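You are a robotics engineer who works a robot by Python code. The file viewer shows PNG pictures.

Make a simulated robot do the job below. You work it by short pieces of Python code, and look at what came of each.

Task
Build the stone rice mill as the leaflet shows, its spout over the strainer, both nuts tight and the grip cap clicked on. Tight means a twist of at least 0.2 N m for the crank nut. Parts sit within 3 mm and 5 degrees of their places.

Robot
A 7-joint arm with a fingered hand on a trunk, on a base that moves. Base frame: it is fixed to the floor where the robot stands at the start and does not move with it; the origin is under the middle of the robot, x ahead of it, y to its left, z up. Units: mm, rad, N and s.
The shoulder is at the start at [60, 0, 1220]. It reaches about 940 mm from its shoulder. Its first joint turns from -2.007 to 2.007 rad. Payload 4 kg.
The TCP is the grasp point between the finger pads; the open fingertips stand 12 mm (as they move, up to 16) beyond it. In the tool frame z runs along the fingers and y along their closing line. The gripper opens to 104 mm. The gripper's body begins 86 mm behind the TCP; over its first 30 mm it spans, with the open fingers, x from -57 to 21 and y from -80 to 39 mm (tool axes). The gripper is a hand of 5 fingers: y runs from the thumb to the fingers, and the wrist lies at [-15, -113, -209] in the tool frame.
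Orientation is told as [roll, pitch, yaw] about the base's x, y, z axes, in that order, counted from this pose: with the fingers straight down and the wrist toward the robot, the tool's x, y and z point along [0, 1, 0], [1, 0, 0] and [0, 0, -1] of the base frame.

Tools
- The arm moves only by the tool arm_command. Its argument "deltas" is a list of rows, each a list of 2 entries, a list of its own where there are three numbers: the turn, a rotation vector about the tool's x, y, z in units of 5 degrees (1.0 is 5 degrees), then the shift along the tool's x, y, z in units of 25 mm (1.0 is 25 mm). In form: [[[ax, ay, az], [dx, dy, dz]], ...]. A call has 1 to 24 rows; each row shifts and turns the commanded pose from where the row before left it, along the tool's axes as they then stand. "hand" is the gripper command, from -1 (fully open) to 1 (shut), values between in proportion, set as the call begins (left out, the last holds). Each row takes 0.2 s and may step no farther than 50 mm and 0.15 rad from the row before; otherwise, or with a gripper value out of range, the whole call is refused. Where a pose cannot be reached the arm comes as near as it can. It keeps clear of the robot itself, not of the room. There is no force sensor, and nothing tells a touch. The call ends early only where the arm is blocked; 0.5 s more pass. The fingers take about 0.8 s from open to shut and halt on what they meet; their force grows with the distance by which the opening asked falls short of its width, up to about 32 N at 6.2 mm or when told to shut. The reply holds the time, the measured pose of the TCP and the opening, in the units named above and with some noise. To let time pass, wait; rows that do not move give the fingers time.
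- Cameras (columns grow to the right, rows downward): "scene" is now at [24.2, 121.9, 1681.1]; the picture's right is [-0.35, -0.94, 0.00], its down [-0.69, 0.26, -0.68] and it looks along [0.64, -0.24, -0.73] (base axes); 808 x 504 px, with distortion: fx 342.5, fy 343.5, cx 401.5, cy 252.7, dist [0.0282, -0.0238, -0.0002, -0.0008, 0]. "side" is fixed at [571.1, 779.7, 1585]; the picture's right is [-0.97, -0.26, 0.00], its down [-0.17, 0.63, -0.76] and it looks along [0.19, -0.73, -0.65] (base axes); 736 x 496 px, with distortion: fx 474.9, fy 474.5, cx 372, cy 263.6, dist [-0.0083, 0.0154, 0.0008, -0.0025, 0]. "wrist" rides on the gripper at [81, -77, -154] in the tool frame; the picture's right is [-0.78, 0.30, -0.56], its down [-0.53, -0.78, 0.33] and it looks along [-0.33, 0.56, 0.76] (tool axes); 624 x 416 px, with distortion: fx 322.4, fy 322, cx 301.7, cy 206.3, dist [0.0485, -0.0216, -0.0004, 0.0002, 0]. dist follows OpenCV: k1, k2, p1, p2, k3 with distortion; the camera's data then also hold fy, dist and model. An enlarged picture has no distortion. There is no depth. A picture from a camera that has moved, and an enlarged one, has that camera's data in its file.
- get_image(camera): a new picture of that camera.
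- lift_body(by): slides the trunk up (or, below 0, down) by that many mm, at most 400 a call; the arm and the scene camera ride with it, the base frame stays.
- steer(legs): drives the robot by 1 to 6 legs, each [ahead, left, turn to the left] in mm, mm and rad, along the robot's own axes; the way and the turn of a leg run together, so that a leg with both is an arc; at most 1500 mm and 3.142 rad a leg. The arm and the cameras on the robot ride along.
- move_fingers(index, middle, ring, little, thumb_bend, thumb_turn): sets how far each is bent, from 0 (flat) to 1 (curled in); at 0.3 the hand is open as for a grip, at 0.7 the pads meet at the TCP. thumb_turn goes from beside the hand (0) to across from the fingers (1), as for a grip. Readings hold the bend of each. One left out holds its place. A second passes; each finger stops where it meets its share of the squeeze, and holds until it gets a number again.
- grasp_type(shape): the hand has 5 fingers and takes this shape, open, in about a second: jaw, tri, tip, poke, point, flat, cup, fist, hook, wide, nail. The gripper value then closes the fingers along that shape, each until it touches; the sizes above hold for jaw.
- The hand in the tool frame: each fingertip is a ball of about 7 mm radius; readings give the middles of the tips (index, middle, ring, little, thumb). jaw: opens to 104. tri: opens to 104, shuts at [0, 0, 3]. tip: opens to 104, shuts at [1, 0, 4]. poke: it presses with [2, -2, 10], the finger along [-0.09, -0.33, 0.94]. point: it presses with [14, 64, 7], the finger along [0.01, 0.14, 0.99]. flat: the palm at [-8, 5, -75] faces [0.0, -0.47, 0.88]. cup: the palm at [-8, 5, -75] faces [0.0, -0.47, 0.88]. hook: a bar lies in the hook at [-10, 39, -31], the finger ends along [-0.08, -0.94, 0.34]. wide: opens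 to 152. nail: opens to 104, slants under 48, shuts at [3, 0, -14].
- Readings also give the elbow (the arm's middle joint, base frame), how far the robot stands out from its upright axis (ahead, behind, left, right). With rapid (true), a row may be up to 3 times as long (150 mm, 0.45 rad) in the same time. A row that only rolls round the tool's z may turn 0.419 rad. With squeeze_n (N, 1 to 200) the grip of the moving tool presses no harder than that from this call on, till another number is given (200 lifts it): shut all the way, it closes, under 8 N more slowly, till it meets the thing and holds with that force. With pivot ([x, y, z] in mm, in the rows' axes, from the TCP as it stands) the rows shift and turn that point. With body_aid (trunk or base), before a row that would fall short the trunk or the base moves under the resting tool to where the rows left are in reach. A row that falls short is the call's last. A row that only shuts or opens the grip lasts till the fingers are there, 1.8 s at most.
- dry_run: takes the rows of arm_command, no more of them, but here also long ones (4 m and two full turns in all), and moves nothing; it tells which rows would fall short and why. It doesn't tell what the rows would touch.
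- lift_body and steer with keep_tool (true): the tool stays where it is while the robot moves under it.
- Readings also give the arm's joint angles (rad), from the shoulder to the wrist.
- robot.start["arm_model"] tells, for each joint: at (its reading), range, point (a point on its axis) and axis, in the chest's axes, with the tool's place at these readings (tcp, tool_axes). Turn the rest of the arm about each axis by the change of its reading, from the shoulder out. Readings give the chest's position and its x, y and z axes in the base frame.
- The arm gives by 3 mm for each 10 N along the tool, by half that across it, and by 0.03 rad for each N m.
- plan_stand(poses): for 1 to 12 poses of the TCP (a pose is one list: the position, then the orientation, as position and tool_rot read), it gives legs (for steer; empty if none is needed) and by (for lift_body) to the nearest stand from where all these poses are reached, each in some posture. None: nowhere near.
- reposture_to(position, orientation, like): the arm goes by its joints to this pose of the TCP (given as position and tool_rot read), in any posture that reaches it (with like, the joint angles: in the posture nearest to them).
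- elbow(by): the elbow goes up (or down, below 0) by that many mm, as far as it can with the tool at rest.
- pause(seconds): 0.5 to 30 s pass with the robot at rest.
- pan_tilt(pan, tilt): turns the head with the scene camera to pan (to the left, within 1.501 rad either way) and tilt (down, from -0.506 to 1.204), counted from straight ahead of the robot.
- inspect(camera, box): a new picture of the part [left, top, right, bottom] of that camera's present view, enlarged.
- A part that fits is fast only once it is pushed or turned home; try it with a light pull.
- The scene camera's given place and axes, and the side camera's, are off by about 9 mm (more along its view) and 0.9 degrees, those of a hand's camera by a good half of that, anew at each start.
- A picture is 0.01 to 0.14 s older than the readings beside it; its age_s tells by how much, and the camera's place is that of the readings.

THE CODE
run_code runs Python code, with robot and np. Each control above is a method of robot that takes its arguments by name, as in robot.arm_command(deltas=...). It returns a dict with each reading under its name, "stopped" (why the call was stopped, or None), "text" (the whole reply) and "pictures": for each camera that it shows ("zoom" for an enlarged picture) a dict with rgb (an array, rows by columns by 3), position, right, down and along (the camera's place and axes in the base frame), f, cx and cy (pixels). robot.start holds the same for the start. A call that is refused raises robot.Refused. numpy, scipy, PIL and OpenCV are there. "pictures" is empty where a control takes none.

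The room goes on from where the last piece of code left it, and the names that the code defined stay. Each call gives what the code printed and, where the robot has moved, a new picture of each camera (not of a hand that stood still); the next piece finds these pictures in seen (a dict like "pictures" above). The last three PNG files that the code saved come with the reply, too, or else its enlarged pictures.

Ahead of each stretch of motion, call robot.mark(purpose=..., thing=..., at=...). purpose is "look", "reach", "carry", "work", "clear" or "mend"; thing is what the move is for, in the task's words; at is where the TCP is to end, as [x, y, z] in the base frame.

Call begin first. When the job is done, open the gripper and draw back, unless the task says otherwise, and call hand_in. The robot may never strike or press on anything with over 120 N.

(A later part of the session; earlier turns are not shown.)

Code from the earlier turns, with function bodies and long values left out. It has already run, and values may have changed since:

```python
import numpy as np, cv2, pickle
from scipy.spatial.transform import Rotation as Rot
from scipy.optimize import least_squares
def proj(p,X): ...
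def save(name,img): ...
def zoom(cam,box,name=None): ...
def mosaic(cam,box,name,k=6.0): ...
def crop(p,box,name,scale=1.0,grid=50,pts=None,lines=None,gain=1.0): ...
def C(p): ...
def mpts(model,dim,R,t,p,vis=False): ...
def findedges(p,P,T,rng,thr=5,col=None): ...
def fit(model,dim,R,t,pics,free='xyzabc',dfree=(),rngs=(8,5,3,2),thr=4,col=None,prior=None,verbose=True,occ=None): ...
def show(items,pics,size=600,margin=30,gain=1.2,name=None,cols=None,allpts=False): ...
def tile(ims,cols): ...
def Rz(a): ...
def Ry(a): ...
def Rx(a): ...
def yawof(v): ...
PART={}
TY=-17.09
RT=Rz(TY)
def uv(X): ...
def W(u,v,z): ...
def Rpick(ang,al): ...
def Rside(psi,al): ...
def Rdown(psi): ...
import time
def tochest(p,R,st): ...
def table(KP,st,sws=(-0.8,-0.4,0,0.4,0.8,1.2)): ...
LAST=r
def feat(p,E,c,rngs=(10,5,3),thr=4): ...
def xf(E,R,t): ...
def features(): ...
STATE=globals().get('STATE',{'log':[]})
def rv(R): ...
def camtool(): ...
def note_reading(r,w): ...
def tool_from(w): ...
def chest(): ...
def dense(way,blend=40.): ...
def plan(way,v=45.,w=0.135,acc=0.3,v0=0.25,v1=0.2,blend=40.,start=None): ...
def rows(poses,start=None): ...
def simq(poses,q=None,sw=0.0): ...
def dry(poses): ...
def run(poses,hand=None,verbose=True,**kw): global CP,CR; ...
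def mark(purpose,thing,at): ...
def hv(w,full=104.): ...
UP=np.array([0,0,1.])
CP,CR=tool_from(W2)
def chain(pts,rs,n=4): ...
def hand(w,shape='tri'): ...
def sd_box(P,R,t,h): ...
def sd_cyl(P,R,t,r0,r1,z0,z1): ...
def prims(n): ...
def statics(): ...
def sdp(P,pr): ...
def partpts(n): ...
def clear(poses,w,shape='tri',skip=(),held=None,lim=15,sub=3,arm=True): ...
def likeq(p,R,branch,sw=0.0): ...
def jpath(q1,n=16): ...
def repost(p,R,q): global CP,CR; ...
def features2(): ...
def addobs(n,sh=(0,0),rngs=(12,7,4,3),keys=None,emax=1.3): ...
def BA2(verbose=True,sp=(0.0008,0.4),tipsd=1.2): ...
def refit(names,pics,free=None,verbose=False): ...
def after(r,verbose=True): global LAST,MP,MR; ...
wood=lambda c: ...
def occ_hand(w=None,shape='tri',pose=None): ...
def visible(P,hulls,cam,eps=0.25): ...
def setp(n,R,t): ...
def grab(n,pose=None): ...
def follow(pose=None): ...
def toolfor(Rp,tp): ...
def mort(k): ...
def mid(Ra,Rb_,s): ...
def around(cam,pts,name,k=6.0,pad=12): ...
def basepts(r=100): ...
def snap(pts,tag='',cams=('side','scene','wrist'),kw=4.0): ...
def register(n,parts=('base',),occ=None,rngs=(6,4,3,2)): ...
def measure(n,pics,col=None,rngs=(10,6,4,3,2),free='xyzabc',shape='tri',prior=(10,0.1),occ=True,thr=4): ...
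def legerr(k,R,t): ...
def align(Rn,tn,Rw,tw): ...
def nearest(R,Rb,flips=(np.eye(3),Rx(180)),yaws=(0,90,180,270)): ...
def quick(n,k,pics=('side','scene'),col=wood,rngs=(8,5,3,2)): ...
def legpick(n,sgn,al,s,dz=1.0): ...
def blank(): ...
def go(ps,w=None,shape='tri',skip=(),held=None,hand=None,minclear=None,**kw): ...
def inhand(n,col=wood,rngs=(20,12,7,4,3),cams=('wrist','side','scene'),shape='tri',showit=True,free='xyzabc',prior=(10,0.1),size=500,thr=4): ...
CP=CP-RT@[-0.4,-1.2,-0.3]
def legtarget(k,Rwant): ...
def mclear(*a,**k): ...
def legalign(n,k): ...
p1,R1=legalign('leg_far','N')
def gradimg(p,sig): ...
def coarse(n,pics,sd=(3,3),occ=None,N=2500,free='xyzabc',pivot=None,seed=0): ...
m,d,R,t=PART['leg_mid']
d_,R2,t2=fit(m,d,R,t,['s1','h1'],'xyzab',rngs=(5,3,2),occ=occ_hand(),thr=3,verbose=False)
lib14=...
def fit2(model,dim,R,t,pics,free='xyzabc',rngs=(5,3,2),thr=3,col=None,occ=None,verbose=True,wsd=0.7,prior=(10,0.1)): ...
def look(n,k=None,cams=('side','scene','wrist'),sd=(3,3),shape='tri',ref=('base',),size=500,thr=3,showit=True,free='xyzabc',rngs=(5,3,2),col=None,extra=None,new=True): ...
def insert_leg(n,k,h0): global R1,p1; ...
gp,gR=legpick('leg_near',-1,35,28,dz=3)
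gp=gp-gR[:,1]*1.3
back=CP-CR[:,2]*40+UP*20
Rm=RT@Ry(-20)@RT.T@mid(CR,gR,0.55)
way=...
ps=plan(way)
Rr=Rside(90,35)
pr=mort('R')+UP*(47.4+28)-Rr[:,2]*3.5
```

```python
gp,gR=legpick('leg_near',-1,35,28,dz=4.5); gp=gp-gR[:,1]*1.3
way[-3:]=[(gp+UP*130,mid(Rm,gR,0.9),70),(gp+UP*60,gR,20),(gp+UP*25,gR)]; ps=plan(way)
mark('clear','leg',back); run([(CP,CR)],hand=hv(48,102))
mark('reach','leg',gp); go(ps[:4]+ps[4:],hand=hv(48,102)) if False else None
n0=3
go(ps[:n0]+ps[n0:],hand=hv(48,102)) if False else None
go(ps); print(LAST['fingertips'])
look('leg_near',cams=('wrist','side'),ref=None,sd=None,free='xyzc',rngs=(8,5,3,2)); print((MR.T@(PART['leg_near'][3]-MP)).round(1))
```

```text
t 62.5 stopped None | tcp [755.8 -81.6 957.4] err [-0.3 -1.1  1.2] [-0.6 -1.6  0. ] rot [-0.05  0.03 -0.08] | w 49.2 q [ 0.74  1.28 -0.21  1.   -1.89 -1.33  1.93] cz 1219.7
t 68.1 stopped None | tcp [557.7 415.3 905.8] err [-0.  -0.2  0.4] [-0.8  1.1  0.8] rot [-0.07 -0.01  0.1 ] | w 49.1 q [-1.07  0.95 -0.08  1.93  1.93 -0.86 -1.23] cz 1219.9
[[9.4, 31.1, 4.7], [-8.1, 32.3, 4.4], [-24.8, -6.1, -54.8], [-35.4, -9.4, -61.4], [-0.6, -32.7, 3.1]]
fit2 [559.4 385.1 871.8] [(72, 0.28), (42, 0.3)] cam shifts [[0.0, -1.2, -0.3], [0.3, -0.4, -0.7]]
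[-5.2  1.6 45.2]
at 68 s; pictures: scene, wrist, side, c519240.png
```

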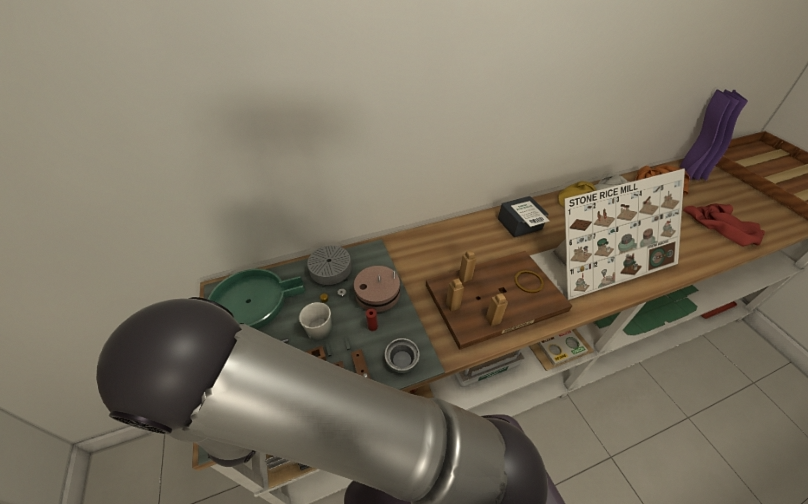

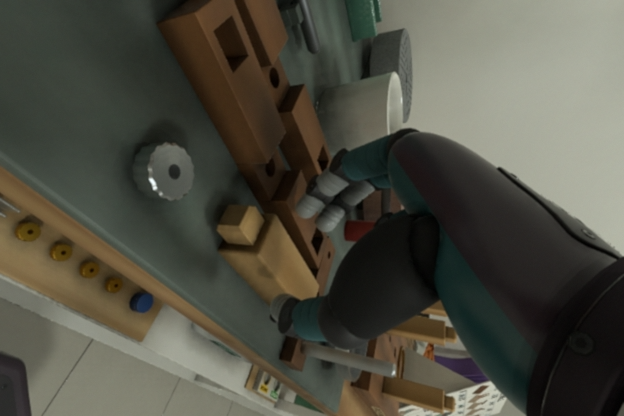

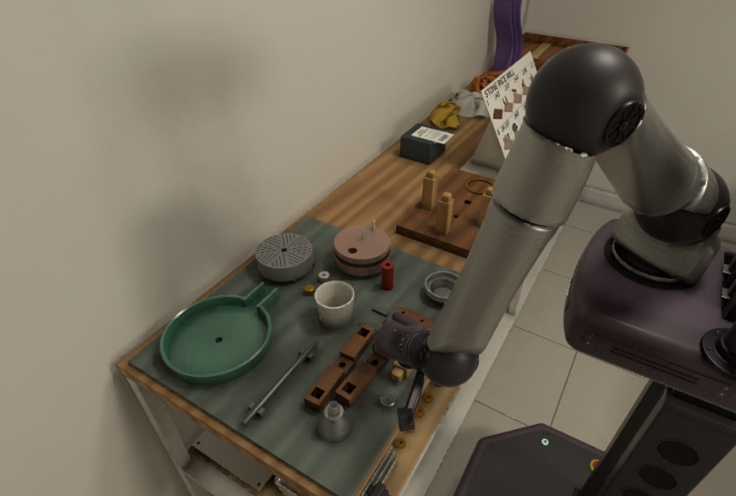

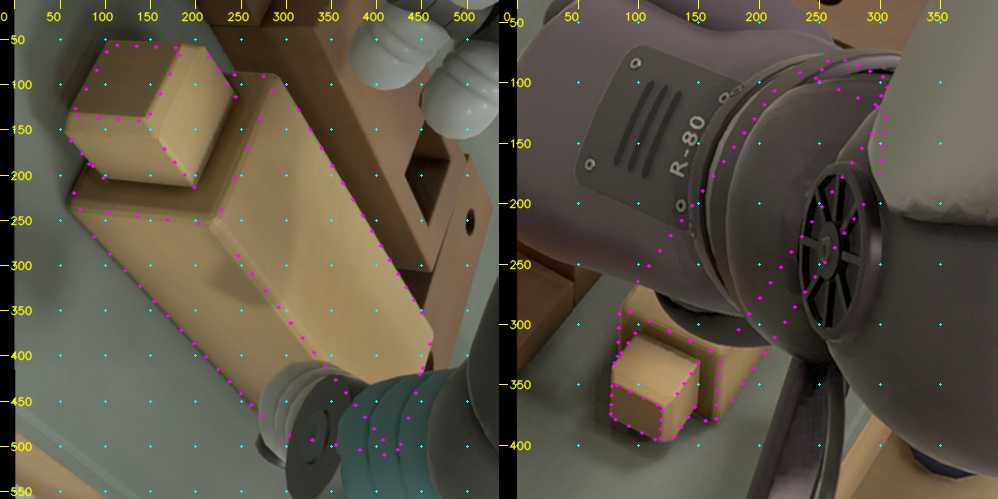

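```python
zn=zoom('wrist',[112,135,216,205],'nutBz'); save('t5',crop(zn,[0,0,624,416],None,1.0,0,gain=1.5))
go(plan([(gp,gR)],v=9),hand=hv(35.5,102)); print(LAST['fingertips'])
run([(CP,CR)],hand=1.0,squeeze_n=15); print(LAST['fingertips']); STATE['held']='leg_near'
look('leg_near',cams=('wrist','side'),ref=None,sd=(2,3)); grab('leg_near'); print(STATE['T'][1])
Rp,tp=legtarget('R',Rside(90,35)); ip,iR=toolfor(Rp,tp); print(uv(ip),np.degrees(rv(iR@Rside(90,35).T)))
Rm=RT@Ry(-20)@RT.T@mid(CR,iR,0.42)
way=[(CP+UP*90,CR,50),(W(630,190,1110),Rm,150),(ip+UP*160+RT@[0,10,0],mid(Rm,iR,0.95),70),(ip+UP*70,iR,30),(ip+UP*23,iR)]
ps=plan(way,v=48); print(len(ps)); print(simq(ps)[::2]); clear(ps+[(ip,iR)],26,held=('leg_near',(MP,MR)),lim=25,skip=['base'])
```

```text
t 69.7 stopped None | tcp [557.3 413.8 881. ] err [-0.5 -1.7  0.6] [-0.7 -1.7  0.5] rot [-0.06 -0.12  0.2 ] | w 36.9 q [-1.09  1.03 -0.1   1.9   1.92 -0.83 -1.17] cz 1220.8
[[8.9, 25.4, 3.3], [-8.9, 24.7, 3.2], [-24.8, -6.1, -54.8], [-36.0, -8.1, -61.9], [-0.9, -26.4, 2.8]]
t 70.8 stopped None | tcp [557.7 413.9 880.5] err [-0.1 -1.7  0.2] [-0.2 -1.6  0.1] rot [-0.04 -0.06  0.19] | w 27.7 q [-1.09  1.03 -0.1   1.9   1.91 -0.83 -1.17] cz 1220.8
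[[7.6, 19.9, 3.1], [-9.5, 20.4, 3.0], [-24.2, -7.3, -57.6], [-35.2, -8.4, -64.1], [1.3, -18.8, 1.9]]
coarse [-1.3  1.3  1.9] [-0.1 -0.3  0. ] score 1.066
fit2 [557.6 386.  873.4] [(59, 0.27), (30, 0.35)] cam shifts [[-0.7, -0.7, 0.1], [2.0, -3.9, -5.5]]
[-18.79  -0.23  21.91]
[ 673.79 -162.26  954.1 ] [-0.39 -0.22 -0.32]
19
[[-1.    0.97  0.    1.91  1.87 -0.91 -1.19]
 [-0.96  0.72  0.    2.06  1.87 -0.9  -1.26]
 [-0.7   0.42  0.    2.36  1.38 -0.73 -0.93]
 [-0.2   0.18  0.    2.53  0.52 -0.5  -0.4 ]
 [ 0.4   0.17 -0.    2.43 -0.94 -0.51  0.71]
 [ 0.76  0.36 -0.    2.13 -1.65 -0.81  1.31]
 [ 0.94  0.64 -0.    1.71 -1.97 -1.11  1.69]
 [ 1.04  0.98 -0.    1.17 -2.11 -1.44  2.03]
 [ 1.06  1.27 -0.    0.89 -2.12 -1.53  2.09]
 [ 1.06  1.37 -0.    0.82 -2.12 -1.51  2.05]]
clear: beamN/index 11.3@0, table/HELD 12.1@19, beamN/HELD 16.5@0, beamN/middle 16.9@0, mat/HELD 19.2@0, crank/HELD 20.2@0 of 20
at 71 s; pictures: scene, wrist, side, t5.png, c519558.png
```

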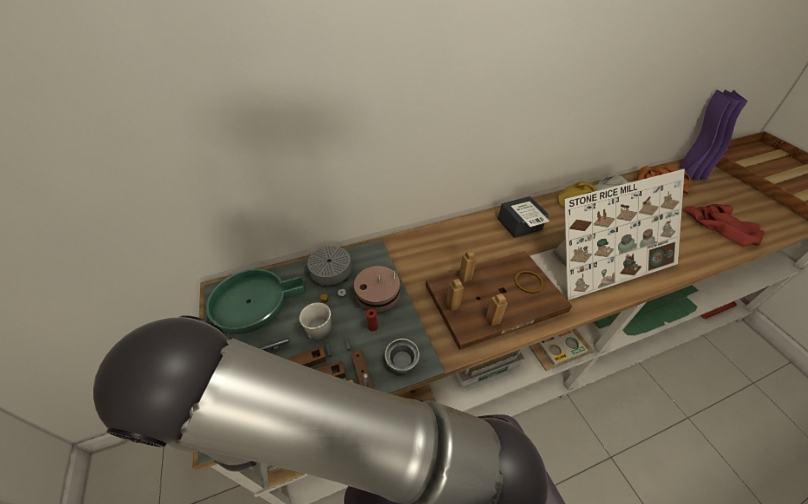

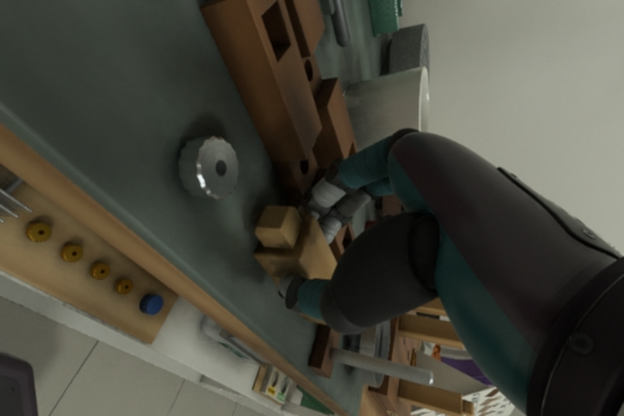

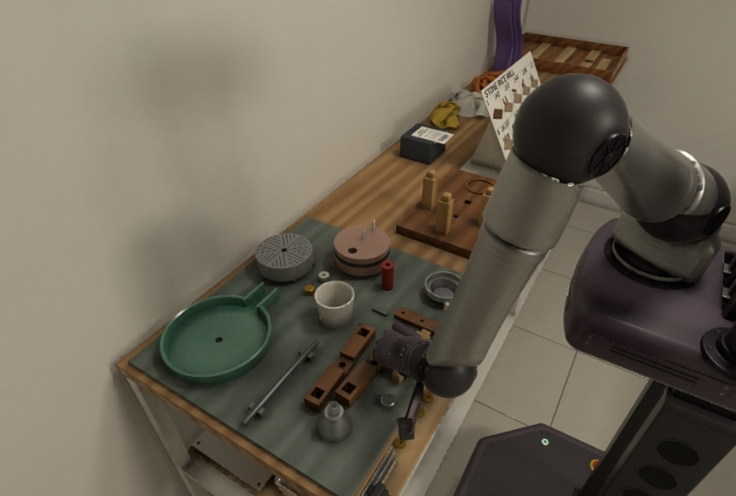

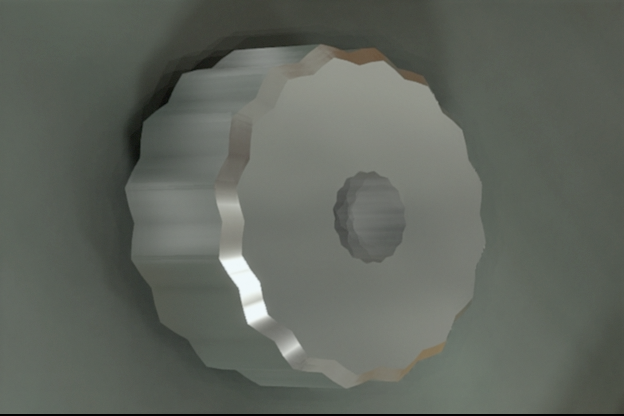

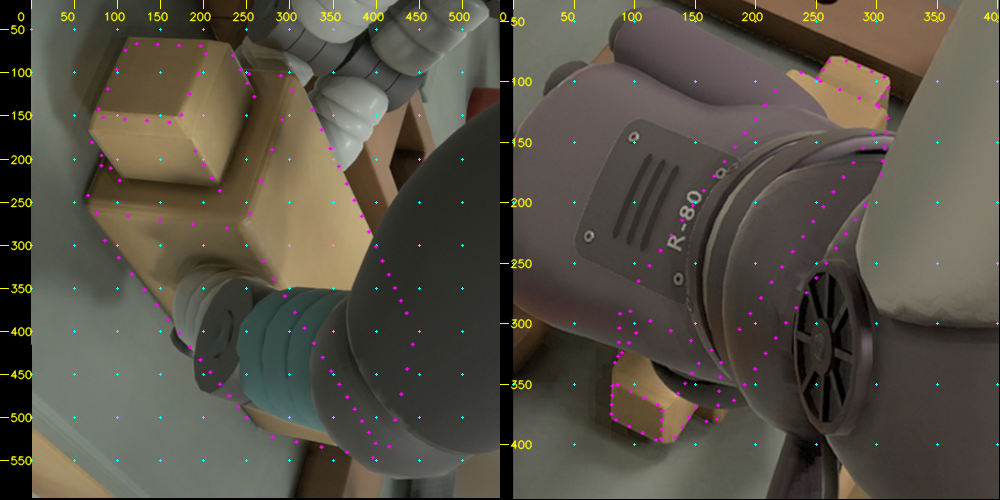

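```python
Rm=RT@Ry(-28)@RT.T@mid(CR,iR,0.42)
way=[(CP+UP*90,CR,50),(W(700,190,1110),Rm,170),(ip+UP*160+RT@[0,10,0],mid(Rm,iR,0.95),70),(ip+UP*70,iR,30),(ip+UP*23,iR)]
ps=plan(way,v=48); q=simq(ps); print(len(ps),np.abs(np.diff(q,axis=0)).max(0))
assert mclear(ps[2:]+[(ip,iR)],26,held=('leg_near',(MP,MR)),skip=['base'])>10
mark('carry','leg',ip); go(ps); follow(); print(LAST['fingertips']); look('leg_near','R')
```

```text
20 [0.26 0.17 0.   0.27 0.54 0.17 0.4 ]
t 76.1 stopped None | tcp [ 672.1 -164.3  979.6] err [-1.6 -2.1  2.5] [-2.6 -1.4  3.2] rot [ 0.09 -0.03 -0.12] | w 25.7 q [ 0.93  1.37 -0.31  0.85 -1.83 -1.63  2.  ] cz 1220.1
[[7.9, 19.3, 4.5], [-9.5, 20.4, 3.0], [-24.3, -3.8, -65.0], [-37.2, -5.1, -71.0], [-0.2, -19.2, 1.9]]
coarse [ 1.8  0.1 -0.5] [ 0.1 -0.6  0.4] score 1.611
fit2 [ 673.6 -156.7  951.4] [(98, 0.41), (95, 0.41), (54, 0.41)] cam shifts [[-0.2, 1.0, 0.4], [-1.8, 1.6, 2.9], [-0.5, 0.6, -0.2]]
   tip-mortise [ 0.49 -1.17  9.72] shoulder gap 26.12 rot [ 0.28 -0.62  0.2 ]
at 76 s; pictures: scene, wrist, side, c519982.png
```

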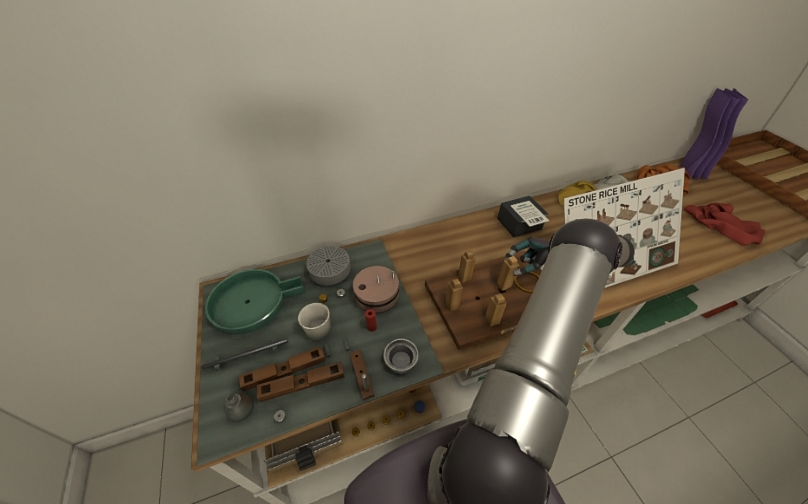

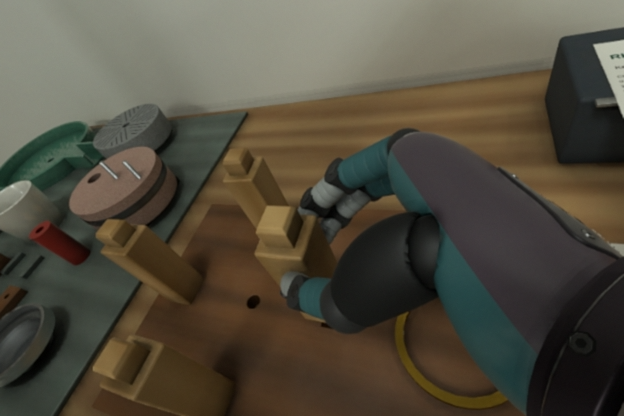

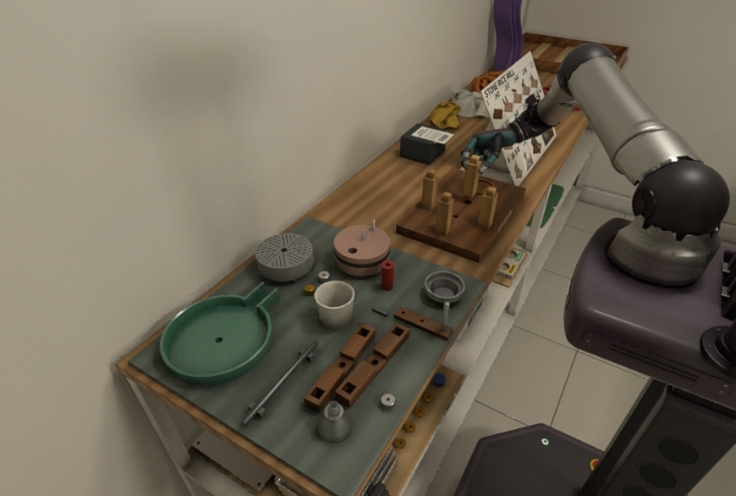

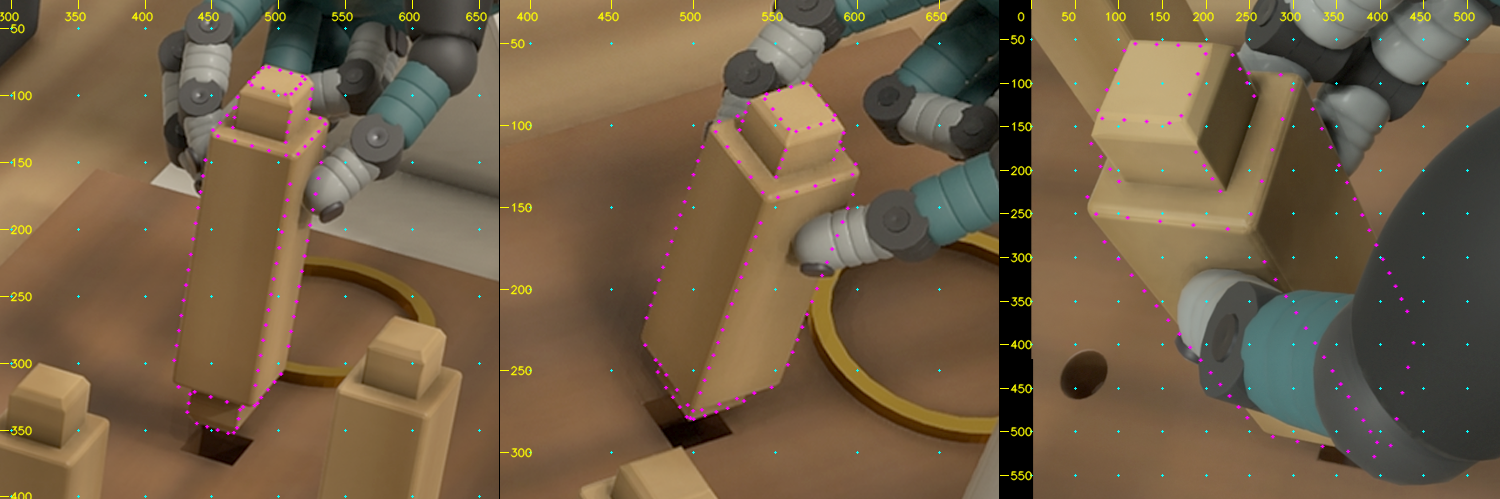

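```python
mosaic('wrist',[0,100,520,416],'wristF',k=3.0)
insert_leg('leg_near','R',26)
```

```text
t 78.1 stopped None | tcp [ 671.4 -164.2  952.8] err [-2.8 -3.5  3.5] [-1.9 -1.7  3.3] rot [-0.03 -0.01  0.05] | w 25.4 q [ 0.93  1.43 -0.32  0.81 -1.83 -1.61  1.98] cz 1220.3
[[8.8, 18.7, 3.1], [-9.3, 19.2, 3.0], [-24.3, -3.8, -65.0], [-37.2, -5.1, -71.0], [0.4, -18.0, 2.8]]
coarse [ 1.7  1.7 -0.7] [ 0.9  0.4 -0.8] score 1.451
fit2 [ 674.6 -155.3  924.5] [(90, 0.49), (89, 0.43), (45, 0.4)] cam shifts [[-1.1, 3.5, 1.9], [-1.5, 1.1, 2.2], [1.2, 1.3, -0.6]]
   tip-mortise [  0.87   0.09 -17.19] shoulder gap -0.79 rot [ 0.1  -0.03 -2.29]
at 78 s; pictures: scene, wrist, side, c520363.png
```

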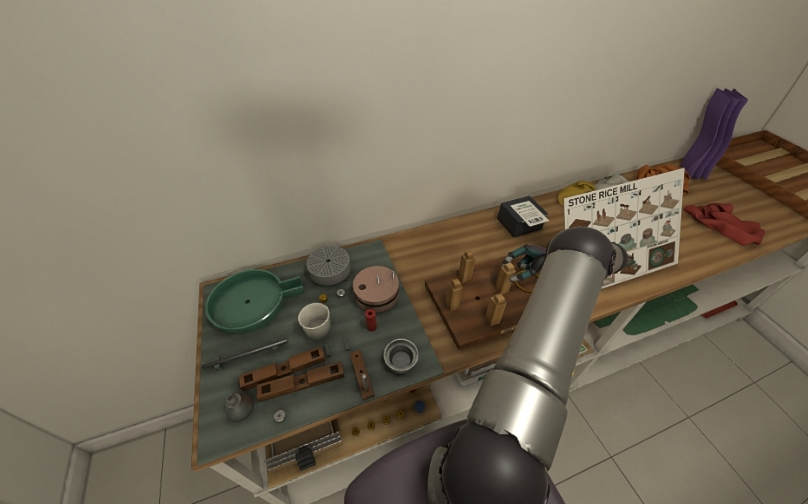

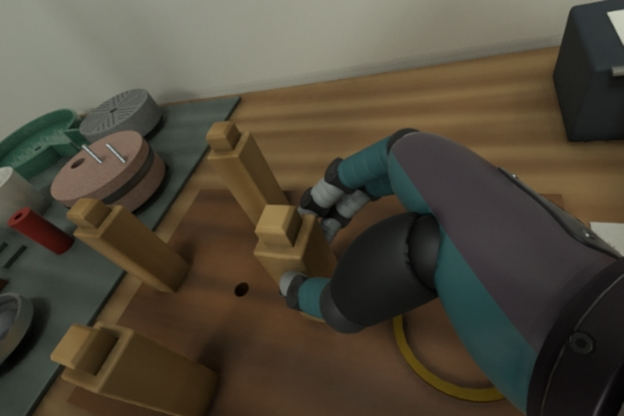

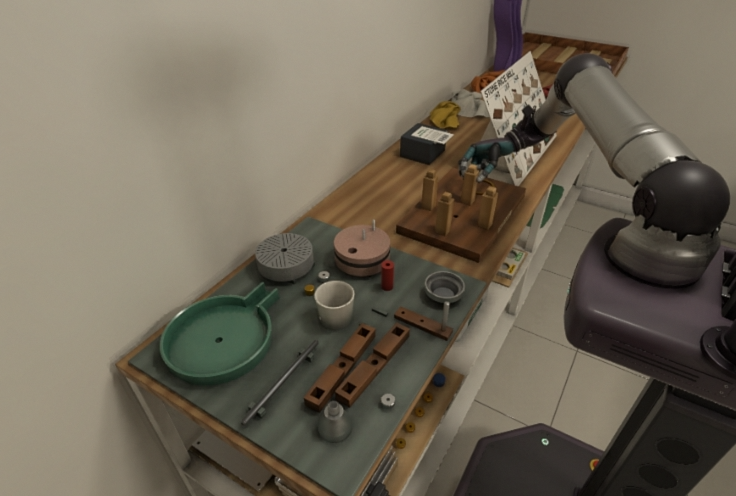

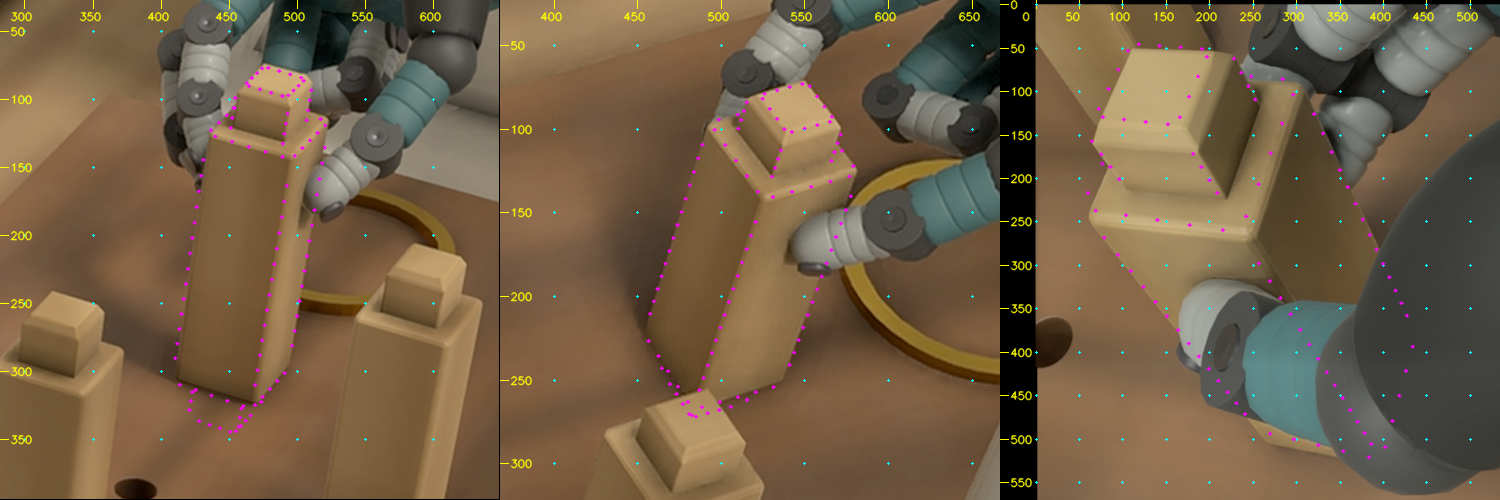

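```python
setp('leg_near',nearest(PART['leg_near'][2],PART['base'][2]),mort('R')+UP*47.4); STATE['held']=None
def beampick(n,sgn,al,s,dz=1.0):
    m,d,R,t=PART[n]; ax=R[:,0]*sgn; Rp=Rpick(yawof(ax)-TY,al); c=t-ax*s; c[2]=870+dz
    return c-Rp@np.array([0,0,3.5]),Rp
for n in('beamN','beamF'): print(n,uv(PART[n][3]),yawof(PART[n][2][:,0])-TY)
for n in('beamN','beamF'):
    gp,gR=beampick(n,-1,0,-35,2); print(n,uv(gp),likeq(gp,gR,1),likeq(gp,gR,-1)); clear([(gp+UP*40,gR),(gp,gR)],38,sub=10)
hb=PART['base'][3]+UP*(94.8+12)
pp=hb+RT@[0,-35,5]; print(likeq(pp,Rdown(0),1),likeq(pp,Rdown(0),-1))
ps=plan([(gp+UP*100,gR,60),(pp+UP*80,Rdown(0),50),(pp+UP*25,Rdown(0))],start=(gp,gR)); print(simq(ps,likeq(gp,gR,1))[::2])
for al in(30,):
  for nm,p,R in[('pick',W(658,510,875),Rpick(-90,al)),('pick2',W(658,430,875),Rpick(90,al))]+[('psi%d'%s,W(640,440,997),Rside(s,al)) for s in(150,135,90,45,0,-30,-45,-60)]+[('finN',hb+RT@[-40,0,3],Rpick(0,al)),('finF',hb+RT@[40,0,3],Rpick(180,al))]:
    print(nm,likeq(p,R,1),likeq(p,R,-1)[4:])
```

```text
beamN [610.56 435.78 870.32] 86.65266361690558
beamF [659.2  472.72 870.33] 92.2722553675215
beamN [608.51 400.84 875.5 ] [-0.65  0.92  0.    2.11 -2.31  0.57  3.01] [-0.65  0.92  0.    2.11  0.83 -0.57 -0.13]
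clear: beamF/middle -5.2@1, beamF/index 0.3@1, beamN/thumb 2.5@1, beamN/middle 3.0@1, beamN/index 3.0@1, mat/middle 6.1@1, mat/thumb 6.7@1, mat/index 7.1@1, table/middle 12.9@1, beamN/ring 13.2@1, table/thumb 13.5@1, table/index 13.9@1 of 2
beamF [660.59 437.75 875.5 ] [-0.61  0.95  0.    1.93 -2.27  0.45  2.81] [-0.61  0.95  0.    1.93  0.87 -0.45 -0.33]
clear: beamN/thumb -0.2@1, beamF/thumb 2.5@1, beamF/middle 3.0@1, beamF/index 3.0@1, mat/middle 6.1@1, mat/thumb 6.7@1, cup/little 6.7@1, mat/index 7.1@1, table/middle 12.9@1, beamF/ring 13.2@1, table/thumb 13.5@1, table/index 13.9@1, cup/ring 15.0@1 of 2
[ 0.81  0.75 -0.    1.73  1.22  0.48 -1.87] [ 0.81  0.75 -0.    1.73 -1.92 -0.48  1.27]
[[-0.61  0.9   0.    1.95 -2.21  0.43  2.75]
 [-0.58  0.68  0.    2.03 -1.97  0.35  2.45]
 [-0.37  0.55  0.    2.16 -2.28  0.28  2.58]
 [-0.1   0.47  0.    2.23 -2.88  0.2   2.95]
 [ 0.18  0.43 -0.    2.21 -0.7  -0.17  0.54]
 [ 0.44  0.43 -0.    2.12 -1.54 -0.26  1.18]
 [ 0.64  0.48 -0.    1.96 -1.96 -0.39  1.45]
 [ 0.79  0.59 -0.    1.76 -2.14 -0.52  1.53]
 [ 0.81  0.69 -0.    1.74 -2.01 -0.5   1.38]]
pick [-0.92  1.15  0.    1.44 -1.14  0.91  1.66] [ 2.   -0.91 -1.48]
pick2 [-0.25  1.22  0.    1.25  0.59  1.32  2.87] [-2.55 -1.32 -0.27]
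psi150 [-0.08  1.1   0.    1.46  1.15  1.35 -1.32] [-1.99 -1.35  1.82]
psi135 [-0.05  1.02  0.    1.68  1.38  1.21 -1.42] [-1.77 -1.21  1.72]
psi90 [-0.17  0.9   0.    2.21  2.46  1.13 -1.88] [-0.68 -1.13  1.26]
psi45 [-0.79  0.9   0.    2.28 -2.42  1.19 -1.88] [ 0.72 -1.19  1.26]
psi0 [-1.03  0.98  0.    1.81 -1.25  1.25 -2.27] [ 1.89 -1.25  0.87]
psi-30 [-0.97  1.12  0.    1.39 -0.82  1.58 -2.39] [ 2.32 -1.58  0.75]
psi-45 [-0.91  1.22  0.    1.16 -0.66  1.76 -2.38] [ 2.48 -1.76  0.76]
psi-60 [-0.84  1.32  0.    0.94 -0.51  1.95 -2.33] [ 2.63 -1.95  0.81]
finN [ 0.93  0.86 -0.    1.59  0.83  1.17  3.09] [-2.31 -1.17 -0.06]
finF [ 0.29  1.06 -0.    1.16 -0.79  1.32  1.48] [ 2.35 -1.32 -1.66]
at 78 s; pictures: none, as the robot has not moved
```

```python
gp,gR=beampick('beamF',-1,10,-36,3.5); gp=gp+gR[:,1]*1.0; print(uv(gp)); clear([(gp+UP*40,gR),(gp,gR)],37,sub=10)
back=CP-CR[:,2]*40+UP*25
Rm=RT@Ry(-22)@RT.T@mid(CR,gR,0.65)
way=[(back,CR,30),(back+UP*80+RT@[0,30,0],mid(CR,gR,0.08),60),(W(690,220,1100),Rm,150),(gp+UP*130,mid(Rm,gR,0.9),70),(gp+UP*60,gR,20),(gp+UP*22,gR)]
ps=plan(way); q=simq(ps); print(len(ps),np.abs(np.diff(q,axis=0)).max(0),q[-1]); clear(ps,46)
assert mclear(ps[2:-2],46)>12
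mark('clear','leg',back); run([(CP,CR)],hand=hv(46,102))
mark('reach','beam',gp); go(ps); print(LAST['fingertips'])
look('beamF',cams=('wrist','side'),ref=None,sd=None,free='xyzc',rngs=(8,5,3,2)); print((MR.T@(PART['beamF'][3]-MP)).round(1))
```

```text
[661.6  437.4  876.95]
clear: beamF/thumb 1.0@1, beamN/thumb 1.8@1, beamF/index 3.5@1, beamF/middle 3.5@1, mat/index 7.0@1, mat/thumb 8.2@1, mat/middle 9.2@1, cup/little 10.0@1, table/index 13.8@1, table/thumb 15.0@1 of 2
21 [0.2  0.17 0.   0.25 0.47 0.13 0.37] [-0.69  0.91  0.    1.88  1.38 -0.51 -0.87]
clear: leg_near/thumb 7.0@0, leg_near/middle 8.5@0, leg_near/index 8.5@0, beamF/thumb 11.2@20, beamF/index 11.9@20, beamN/thumb 13.2@20, beamF/middle 13.3@20, leaflet/palm 13.4@1 of 21
t 80.2 stopped None | tcp [ 671.8 -161.6  950.2] err [-2.5 -1.   0.9] [-1.6 -0.9  0.5] rot [0.16 0.12 0.13] | w 47.6 q [ 0.93  1.43 -0.32  0.82 -1.83 -1.6   1.98] cz 1220.1
t 85.8 stopped None | tcp [660.7 436.6 900.1] err [-0.9 -0.8  1.2] [0.  0.6 1.6] rot [-0.05  0.27  0.08] | w 47.7 q [-1.25  1.06 -0.69  1.9   1.01 -0.01 -0.14] cz 1219.2
[[9.7, 30.0, 3.8], [-9.2, 29.5, 2.5], [-24.6, -8.2, -55.1], [-36.6, -7.9, -62.5], [0.2, -32.3, 2.6]]
fit2 [659.  473.1 870.8] [(120, 0.31), (134, 0.27)] cam shifts [[-0.1, 0.0, 0.2], [0.9, -1.2, -1.9]]
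[41.1 -0.1 22.5]
at 86 s; pictures: scene, wrist, side, c521748.png
```

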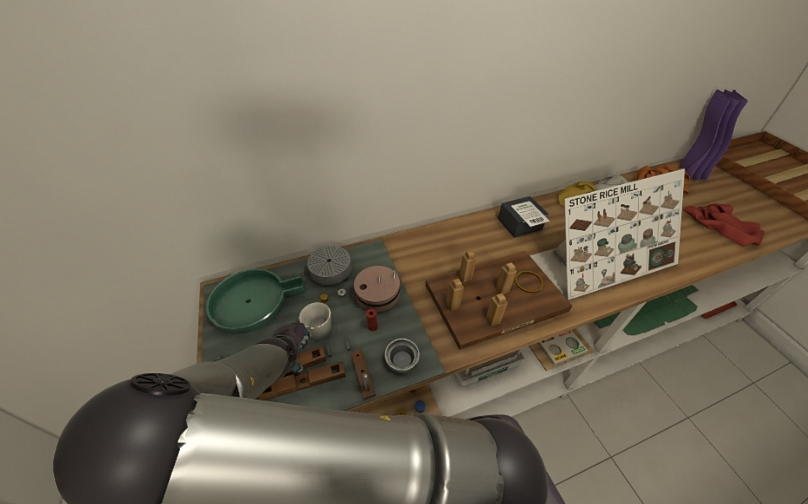

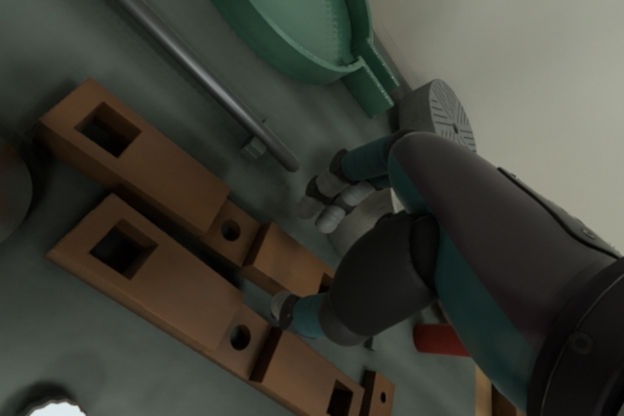

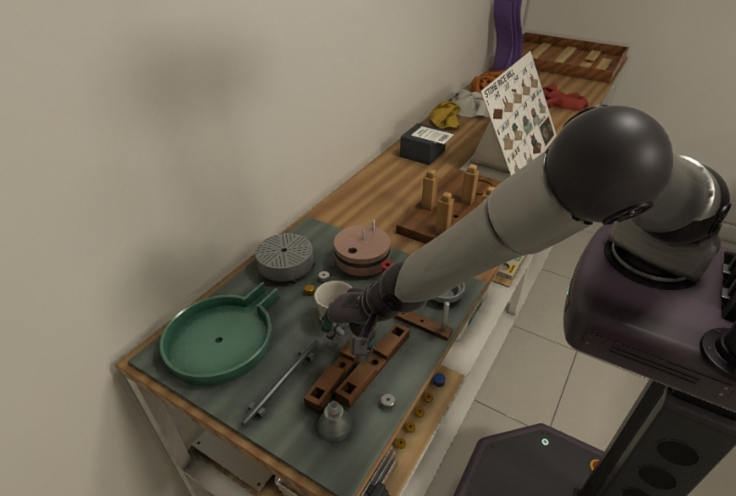

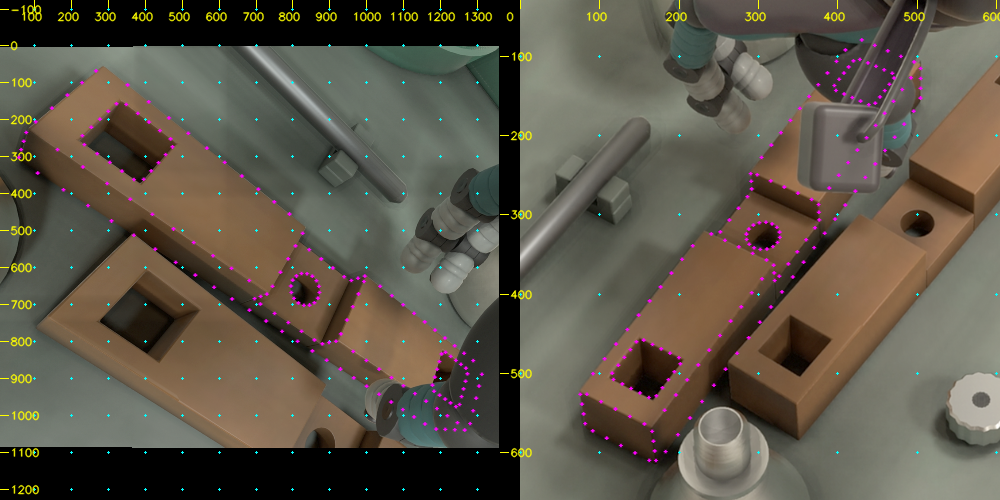

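```python
a=zoom('wrist',[58,95,162,165]); b=zoom('wrist',[70,213,174,283]); c=zoom('wrist',[185,195,289,265]); e=zoom('wrist',[195,305,299,375])
save('t6',tile([crop(z,[0,0,624,414],None,1.0,0,gain=2.0) for z in(a,b,c,e)],2))
snap(np.vstack([partpts('beamN'),partpts('beamF')]),'1',('wrist',))
for n in('beamF','beamN'):
    m,d,R,t=PART[n]; fit(m,d,R,t,['w1','sideA','sceneA','sceneB'],'xyzc',('L','w','h','nw','nd','m','s','r'),rngs=(8,5,3,2),occ=None)
```

```text
fit t [769.11 258.12 870.21] n,med [(134, 0.44), (174, 0.21), (166, 0.16), (172, 0.19)] {'L': np.float64(199.22), 'w': np.float64(31.69), 'h': np.float64(23.37), 'nw': np.float64(33.53), 'nd': np.float64(12.05), 'm': np.float64(19.5), 's': np.float64(79.85), 'r': np.float64(6.68)}
fit t [711.81 237.11 870.16] n,med [(146, 0.36), (175, 0.28), (166, 0.2), (176, 0.24)] {'L': np.float64(199.7), 'w': np.float64(31.81), 'h': np.float64(23.39), 'nw': np.float64(33.59), 'nd': np.float64(12.16), 'm': np.float64(19.63), 's': np.float64(79.82), 'r': np.float64(6.74)}
at 86 s; pictures: t6.png
```

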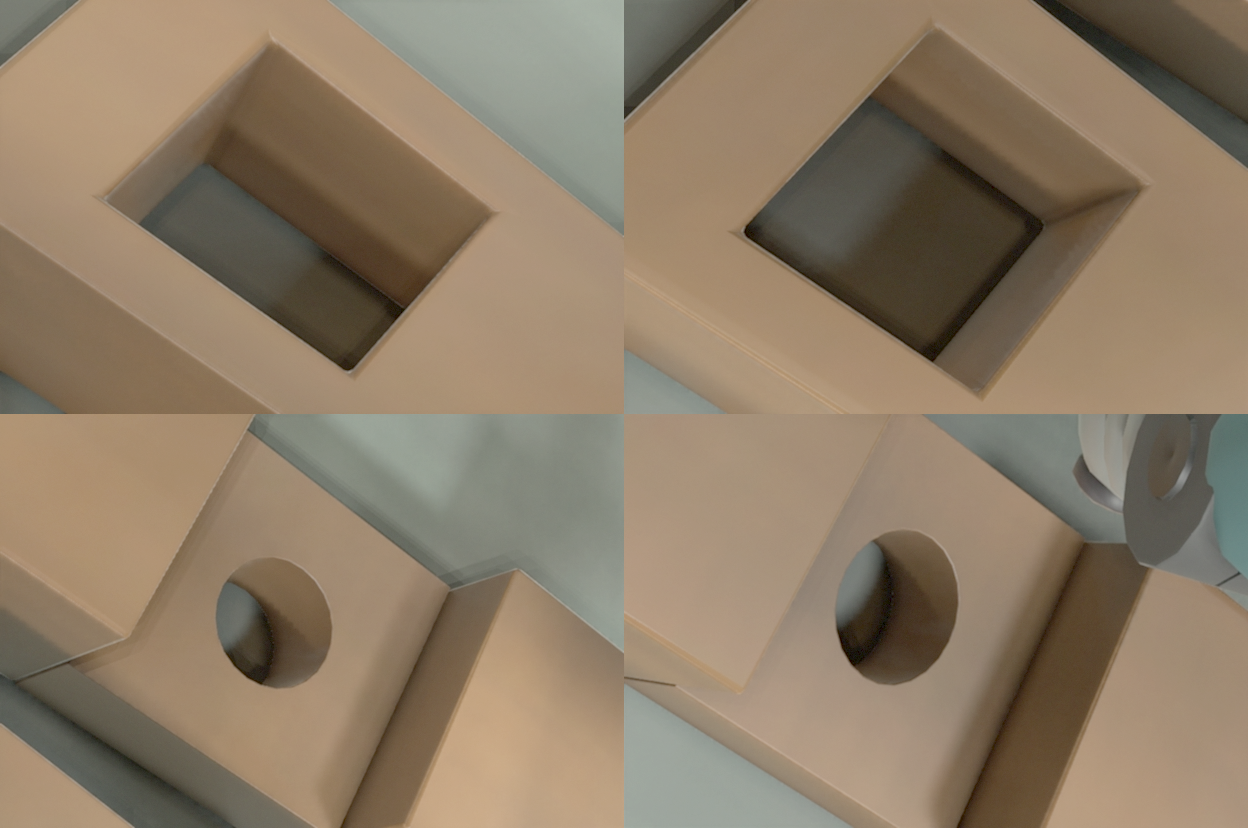

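```python
for n in('beamF','beamN'): PART[n][1].update(L=199.5,w=31.8,h=23.5,nw=33.5,m=19.5,s=79.85,r=6.7)
go(plan([(gp+gR[:,1]*0.6-UP*0.8,gR)],v=9),hand=hv(36,102)); print(LAST['fingertips'])
run([(CP,CR)],hand=1.0,squeeze_n=17); print(LAST['fingertips']); STATE['held']='beamF'
look('beamF',cams=('wrist','side'),ref=None,sd=(1.5,1.5)); grab('beamF'); print(STATE['T'][1])
Rb=PART['base'][2]; ZB=PART['base'][3][2]; hb=PART['base'][3]+UP*(94.8+12)
Rw=nearest(PART['beamF'][2],Rb,flips=(np.eye(3),),yaws=(90,270)); ip,iR=toolfor(Rw,hb); print(uv(ip))
Rm=RT@Ry(-10)@RT.T@mid(CR,iR,0.5)
way=[(CP+UP*120,CR,60),(W(700,170,1085),Rm,150),(ip+UP*90,iR,50),(ip+UP*23,iR)]
ps=plan(way,v=48); q=simq(ps); print(len(ps),q[::2]); clear(ps,28,held=('beamF',(MP,MR)),lim=20); print(dry(ps)[:100])
```

```text
t 87.3 stopped None | tcp [662.6 436.6 875.5] err [ 0.4 -0.8 -0.6] [ 0.4 -0.8 -0.5] rot [-0.    0.18  0.19] | w 36.6 q [-1.18  1.1  -0.6   1.87  1.   -0.08 -0.13] cz 1219.2
[[8.8, 26.2, 4.5], [-9.5, 25.1, 4.4], [-24.5, -7.1, -54.9], [-36.7, -7.8, -61.9], [-0.6, -27.4, 3.3]]
t 88.4 stopped None | tcp [662.7 436.6 875.3] err [ 0.5 -0.8 -0.9] [ 0.4 -0.8 -0.7] rot [-0.    0.16  0.2 ] | w 26.5 q [-1.18  1.1  -0.6   1.87  1.   -0.08 -0.13] cz 1219.2
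[[7.9, 20.7, 3.7], [-9.5, 21.1, 3.4], [-25.0, -7.0, -58.8], [-35.9, -7.6, -65.0], [0.2, -21.5, 3.2]]
coarse [ 1.5  0.2 -0.1] [0.2 0.2 0.9] score 1.053
fit2 [660.1 473.  870.8] [(116, 0.25), (122, 0.26)] cam shifts [[-1.0, -0.5, 0.9], [-0.7, 1.2, 1.7]]
[36.7  -0.94 -1.98]
[ 674.49 -111.95  989.62]
17 [[-0.68  0.91  0.    1.89  1.35 -0.51 -0.84]
 [-0.66  0.69  0.    1.95  1.61 -0.49 -1.16]
 [-0.49  0.5   0.    2.1   1.45 -0.43 -1.16]
 [-0.24  0.38  0.    2.2   1.08 -0.33 -0.99]
 [ 0.06  0.31 -0.    2.22  0.5  -0.2  -0.64]
 [ 0.35  0.32 -0.    2.15 -0.82 -0.14  0.47]
 [ 0.59  0.4  -0.    2.   -1.82 -0.24  1.28]
 [ 0.75  0.55 -0.    1.82 -2.08 -0.35  1.42]
 [ 0.76  0.66 -0.    1.81 -1.81 -0.32  1.12]]
clear: leg_left/HELD 7.2@16, leg_near/HELD 7.4@16, beamN/HELD 9.0@0, funnel/HELD 12.9@0, cup/little 14.0@0, beamN/thumb 14.7@0, cup/ring 19.1@0 of 17
every row is in reach
fingertips at the last pose, as now bent (base frame): [[634.0, -305.0, 1008.0
at 88 s; pictures: scene, wrist, side, c522619.png
```

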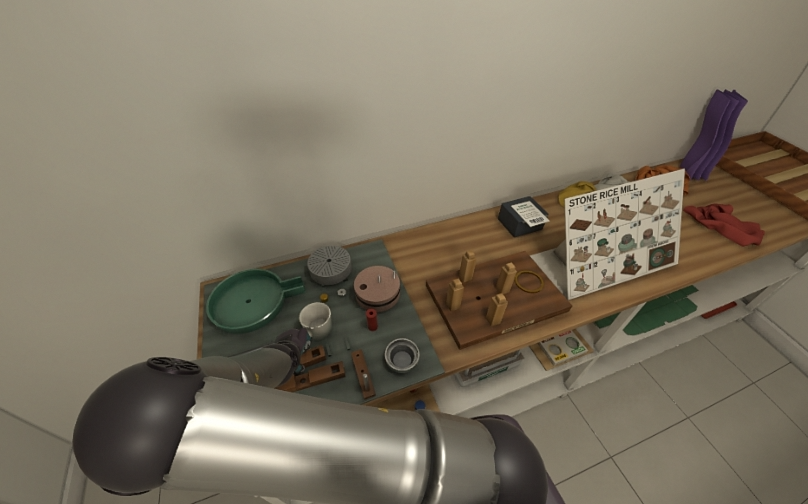

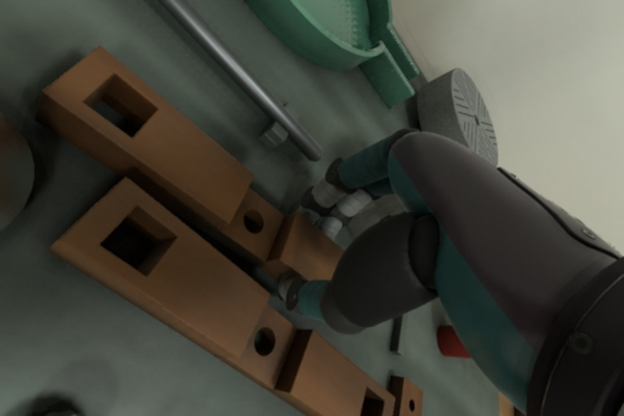

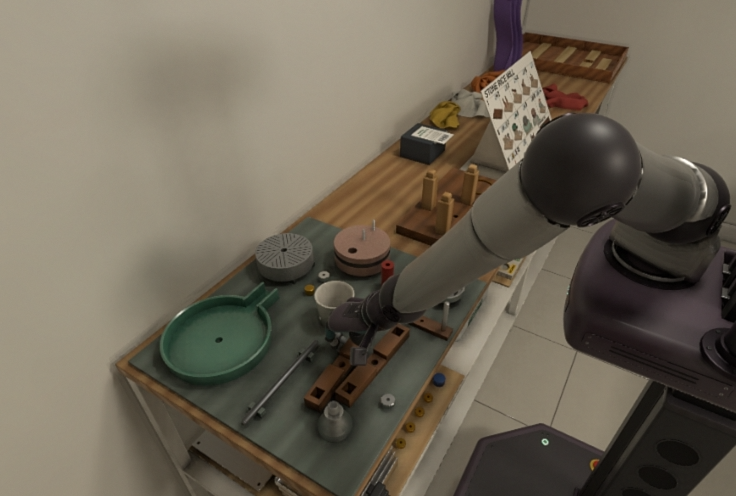

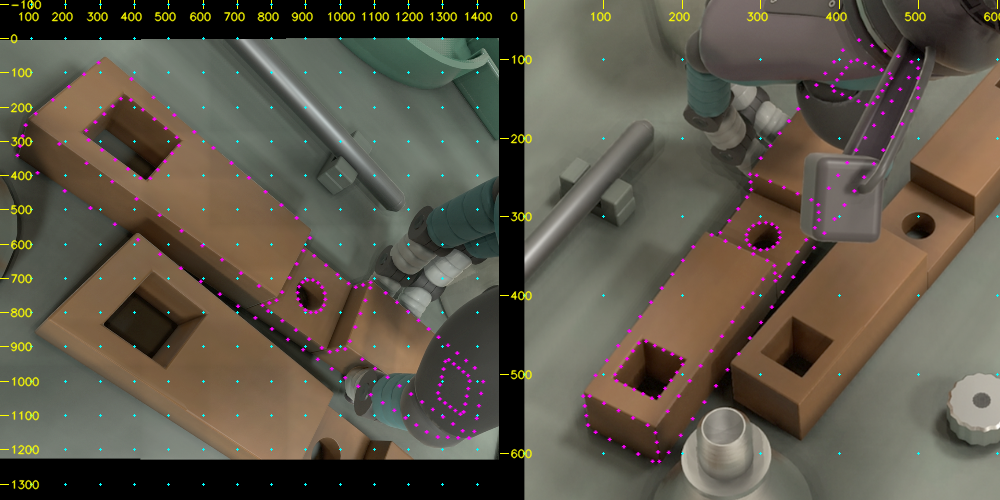

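```python
def beamerr(n,along):
    m,d,R,t=PART[n]; Rb=PART['base'][2]; Rw=nearest(R,Rb,flips=(np.eye(3),Rx(180)),yaws=(90,270) if along=='v' else (0,180)); sg=np.sign(R[2,2])
    for k in(('L','R') if along=='v' else ('F','N')):
        c=mort(k)+UP*94.8; e=min([t+R@np.array([s*79.85,0,-12*sg])-c for s in(1,-1)],key=np.linalg.norm); print('   mortise',k,'underside - shoulder',uv(e).round(1))
    print('   rot',np.degrees(uv(rv(R@Rw.T))).round(2)); return Rw
way[-2:]=[(ip+UP*100,iR,50),(ip+UP*32,iR)]; ps=plan(way,v=48)
mark('carry','beam',ip); go(ps); follow(); print(LAST['fingertips'])
look('beamF',sd=(2,2),size=600); beamerr('beamF','v')
```

```text
t 93.4 stopped None | tcp [ 676.8 -112.5 1021.8] err [ 2.3 -0.5  0.2] [0.7 0.  0.4] rot [-0.1   0.21  0.06] | w 25.7 q [ 1.27  0.75  0.68  1.82 -0.6   0.15 -0.34] cz 1219.7
[[8.3, 19.9, 3.8], [-9.4, 21.4, 4.2], [-25.1, -5.1, -65.2], [-36.5, -4.8, -70.7], [0.2, -21.5, 3.2]]
coarse [ 1.   0.5 -3.9] [-2.  -0.3 -0.2] score 1.459
fit2 [ 676.2  -74.8 1014.4] [(120, 0.19), (143, 0.23), (113, 0.28)] cam shifts [[-1.8, 5.4, 3.1], [-2.1, 1.7, 3.1], [-1.1, 0.7, 0.2]]
   mortise L underside - shoulder [ 2.4  0.1 25.8]
   mortise R underside - shoulder [ 2.1  0.2 32.4]
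   rot [-2.38  0.5  -0.12]
at 93 s; pictures: scene, wrist, side, c523158.png
```

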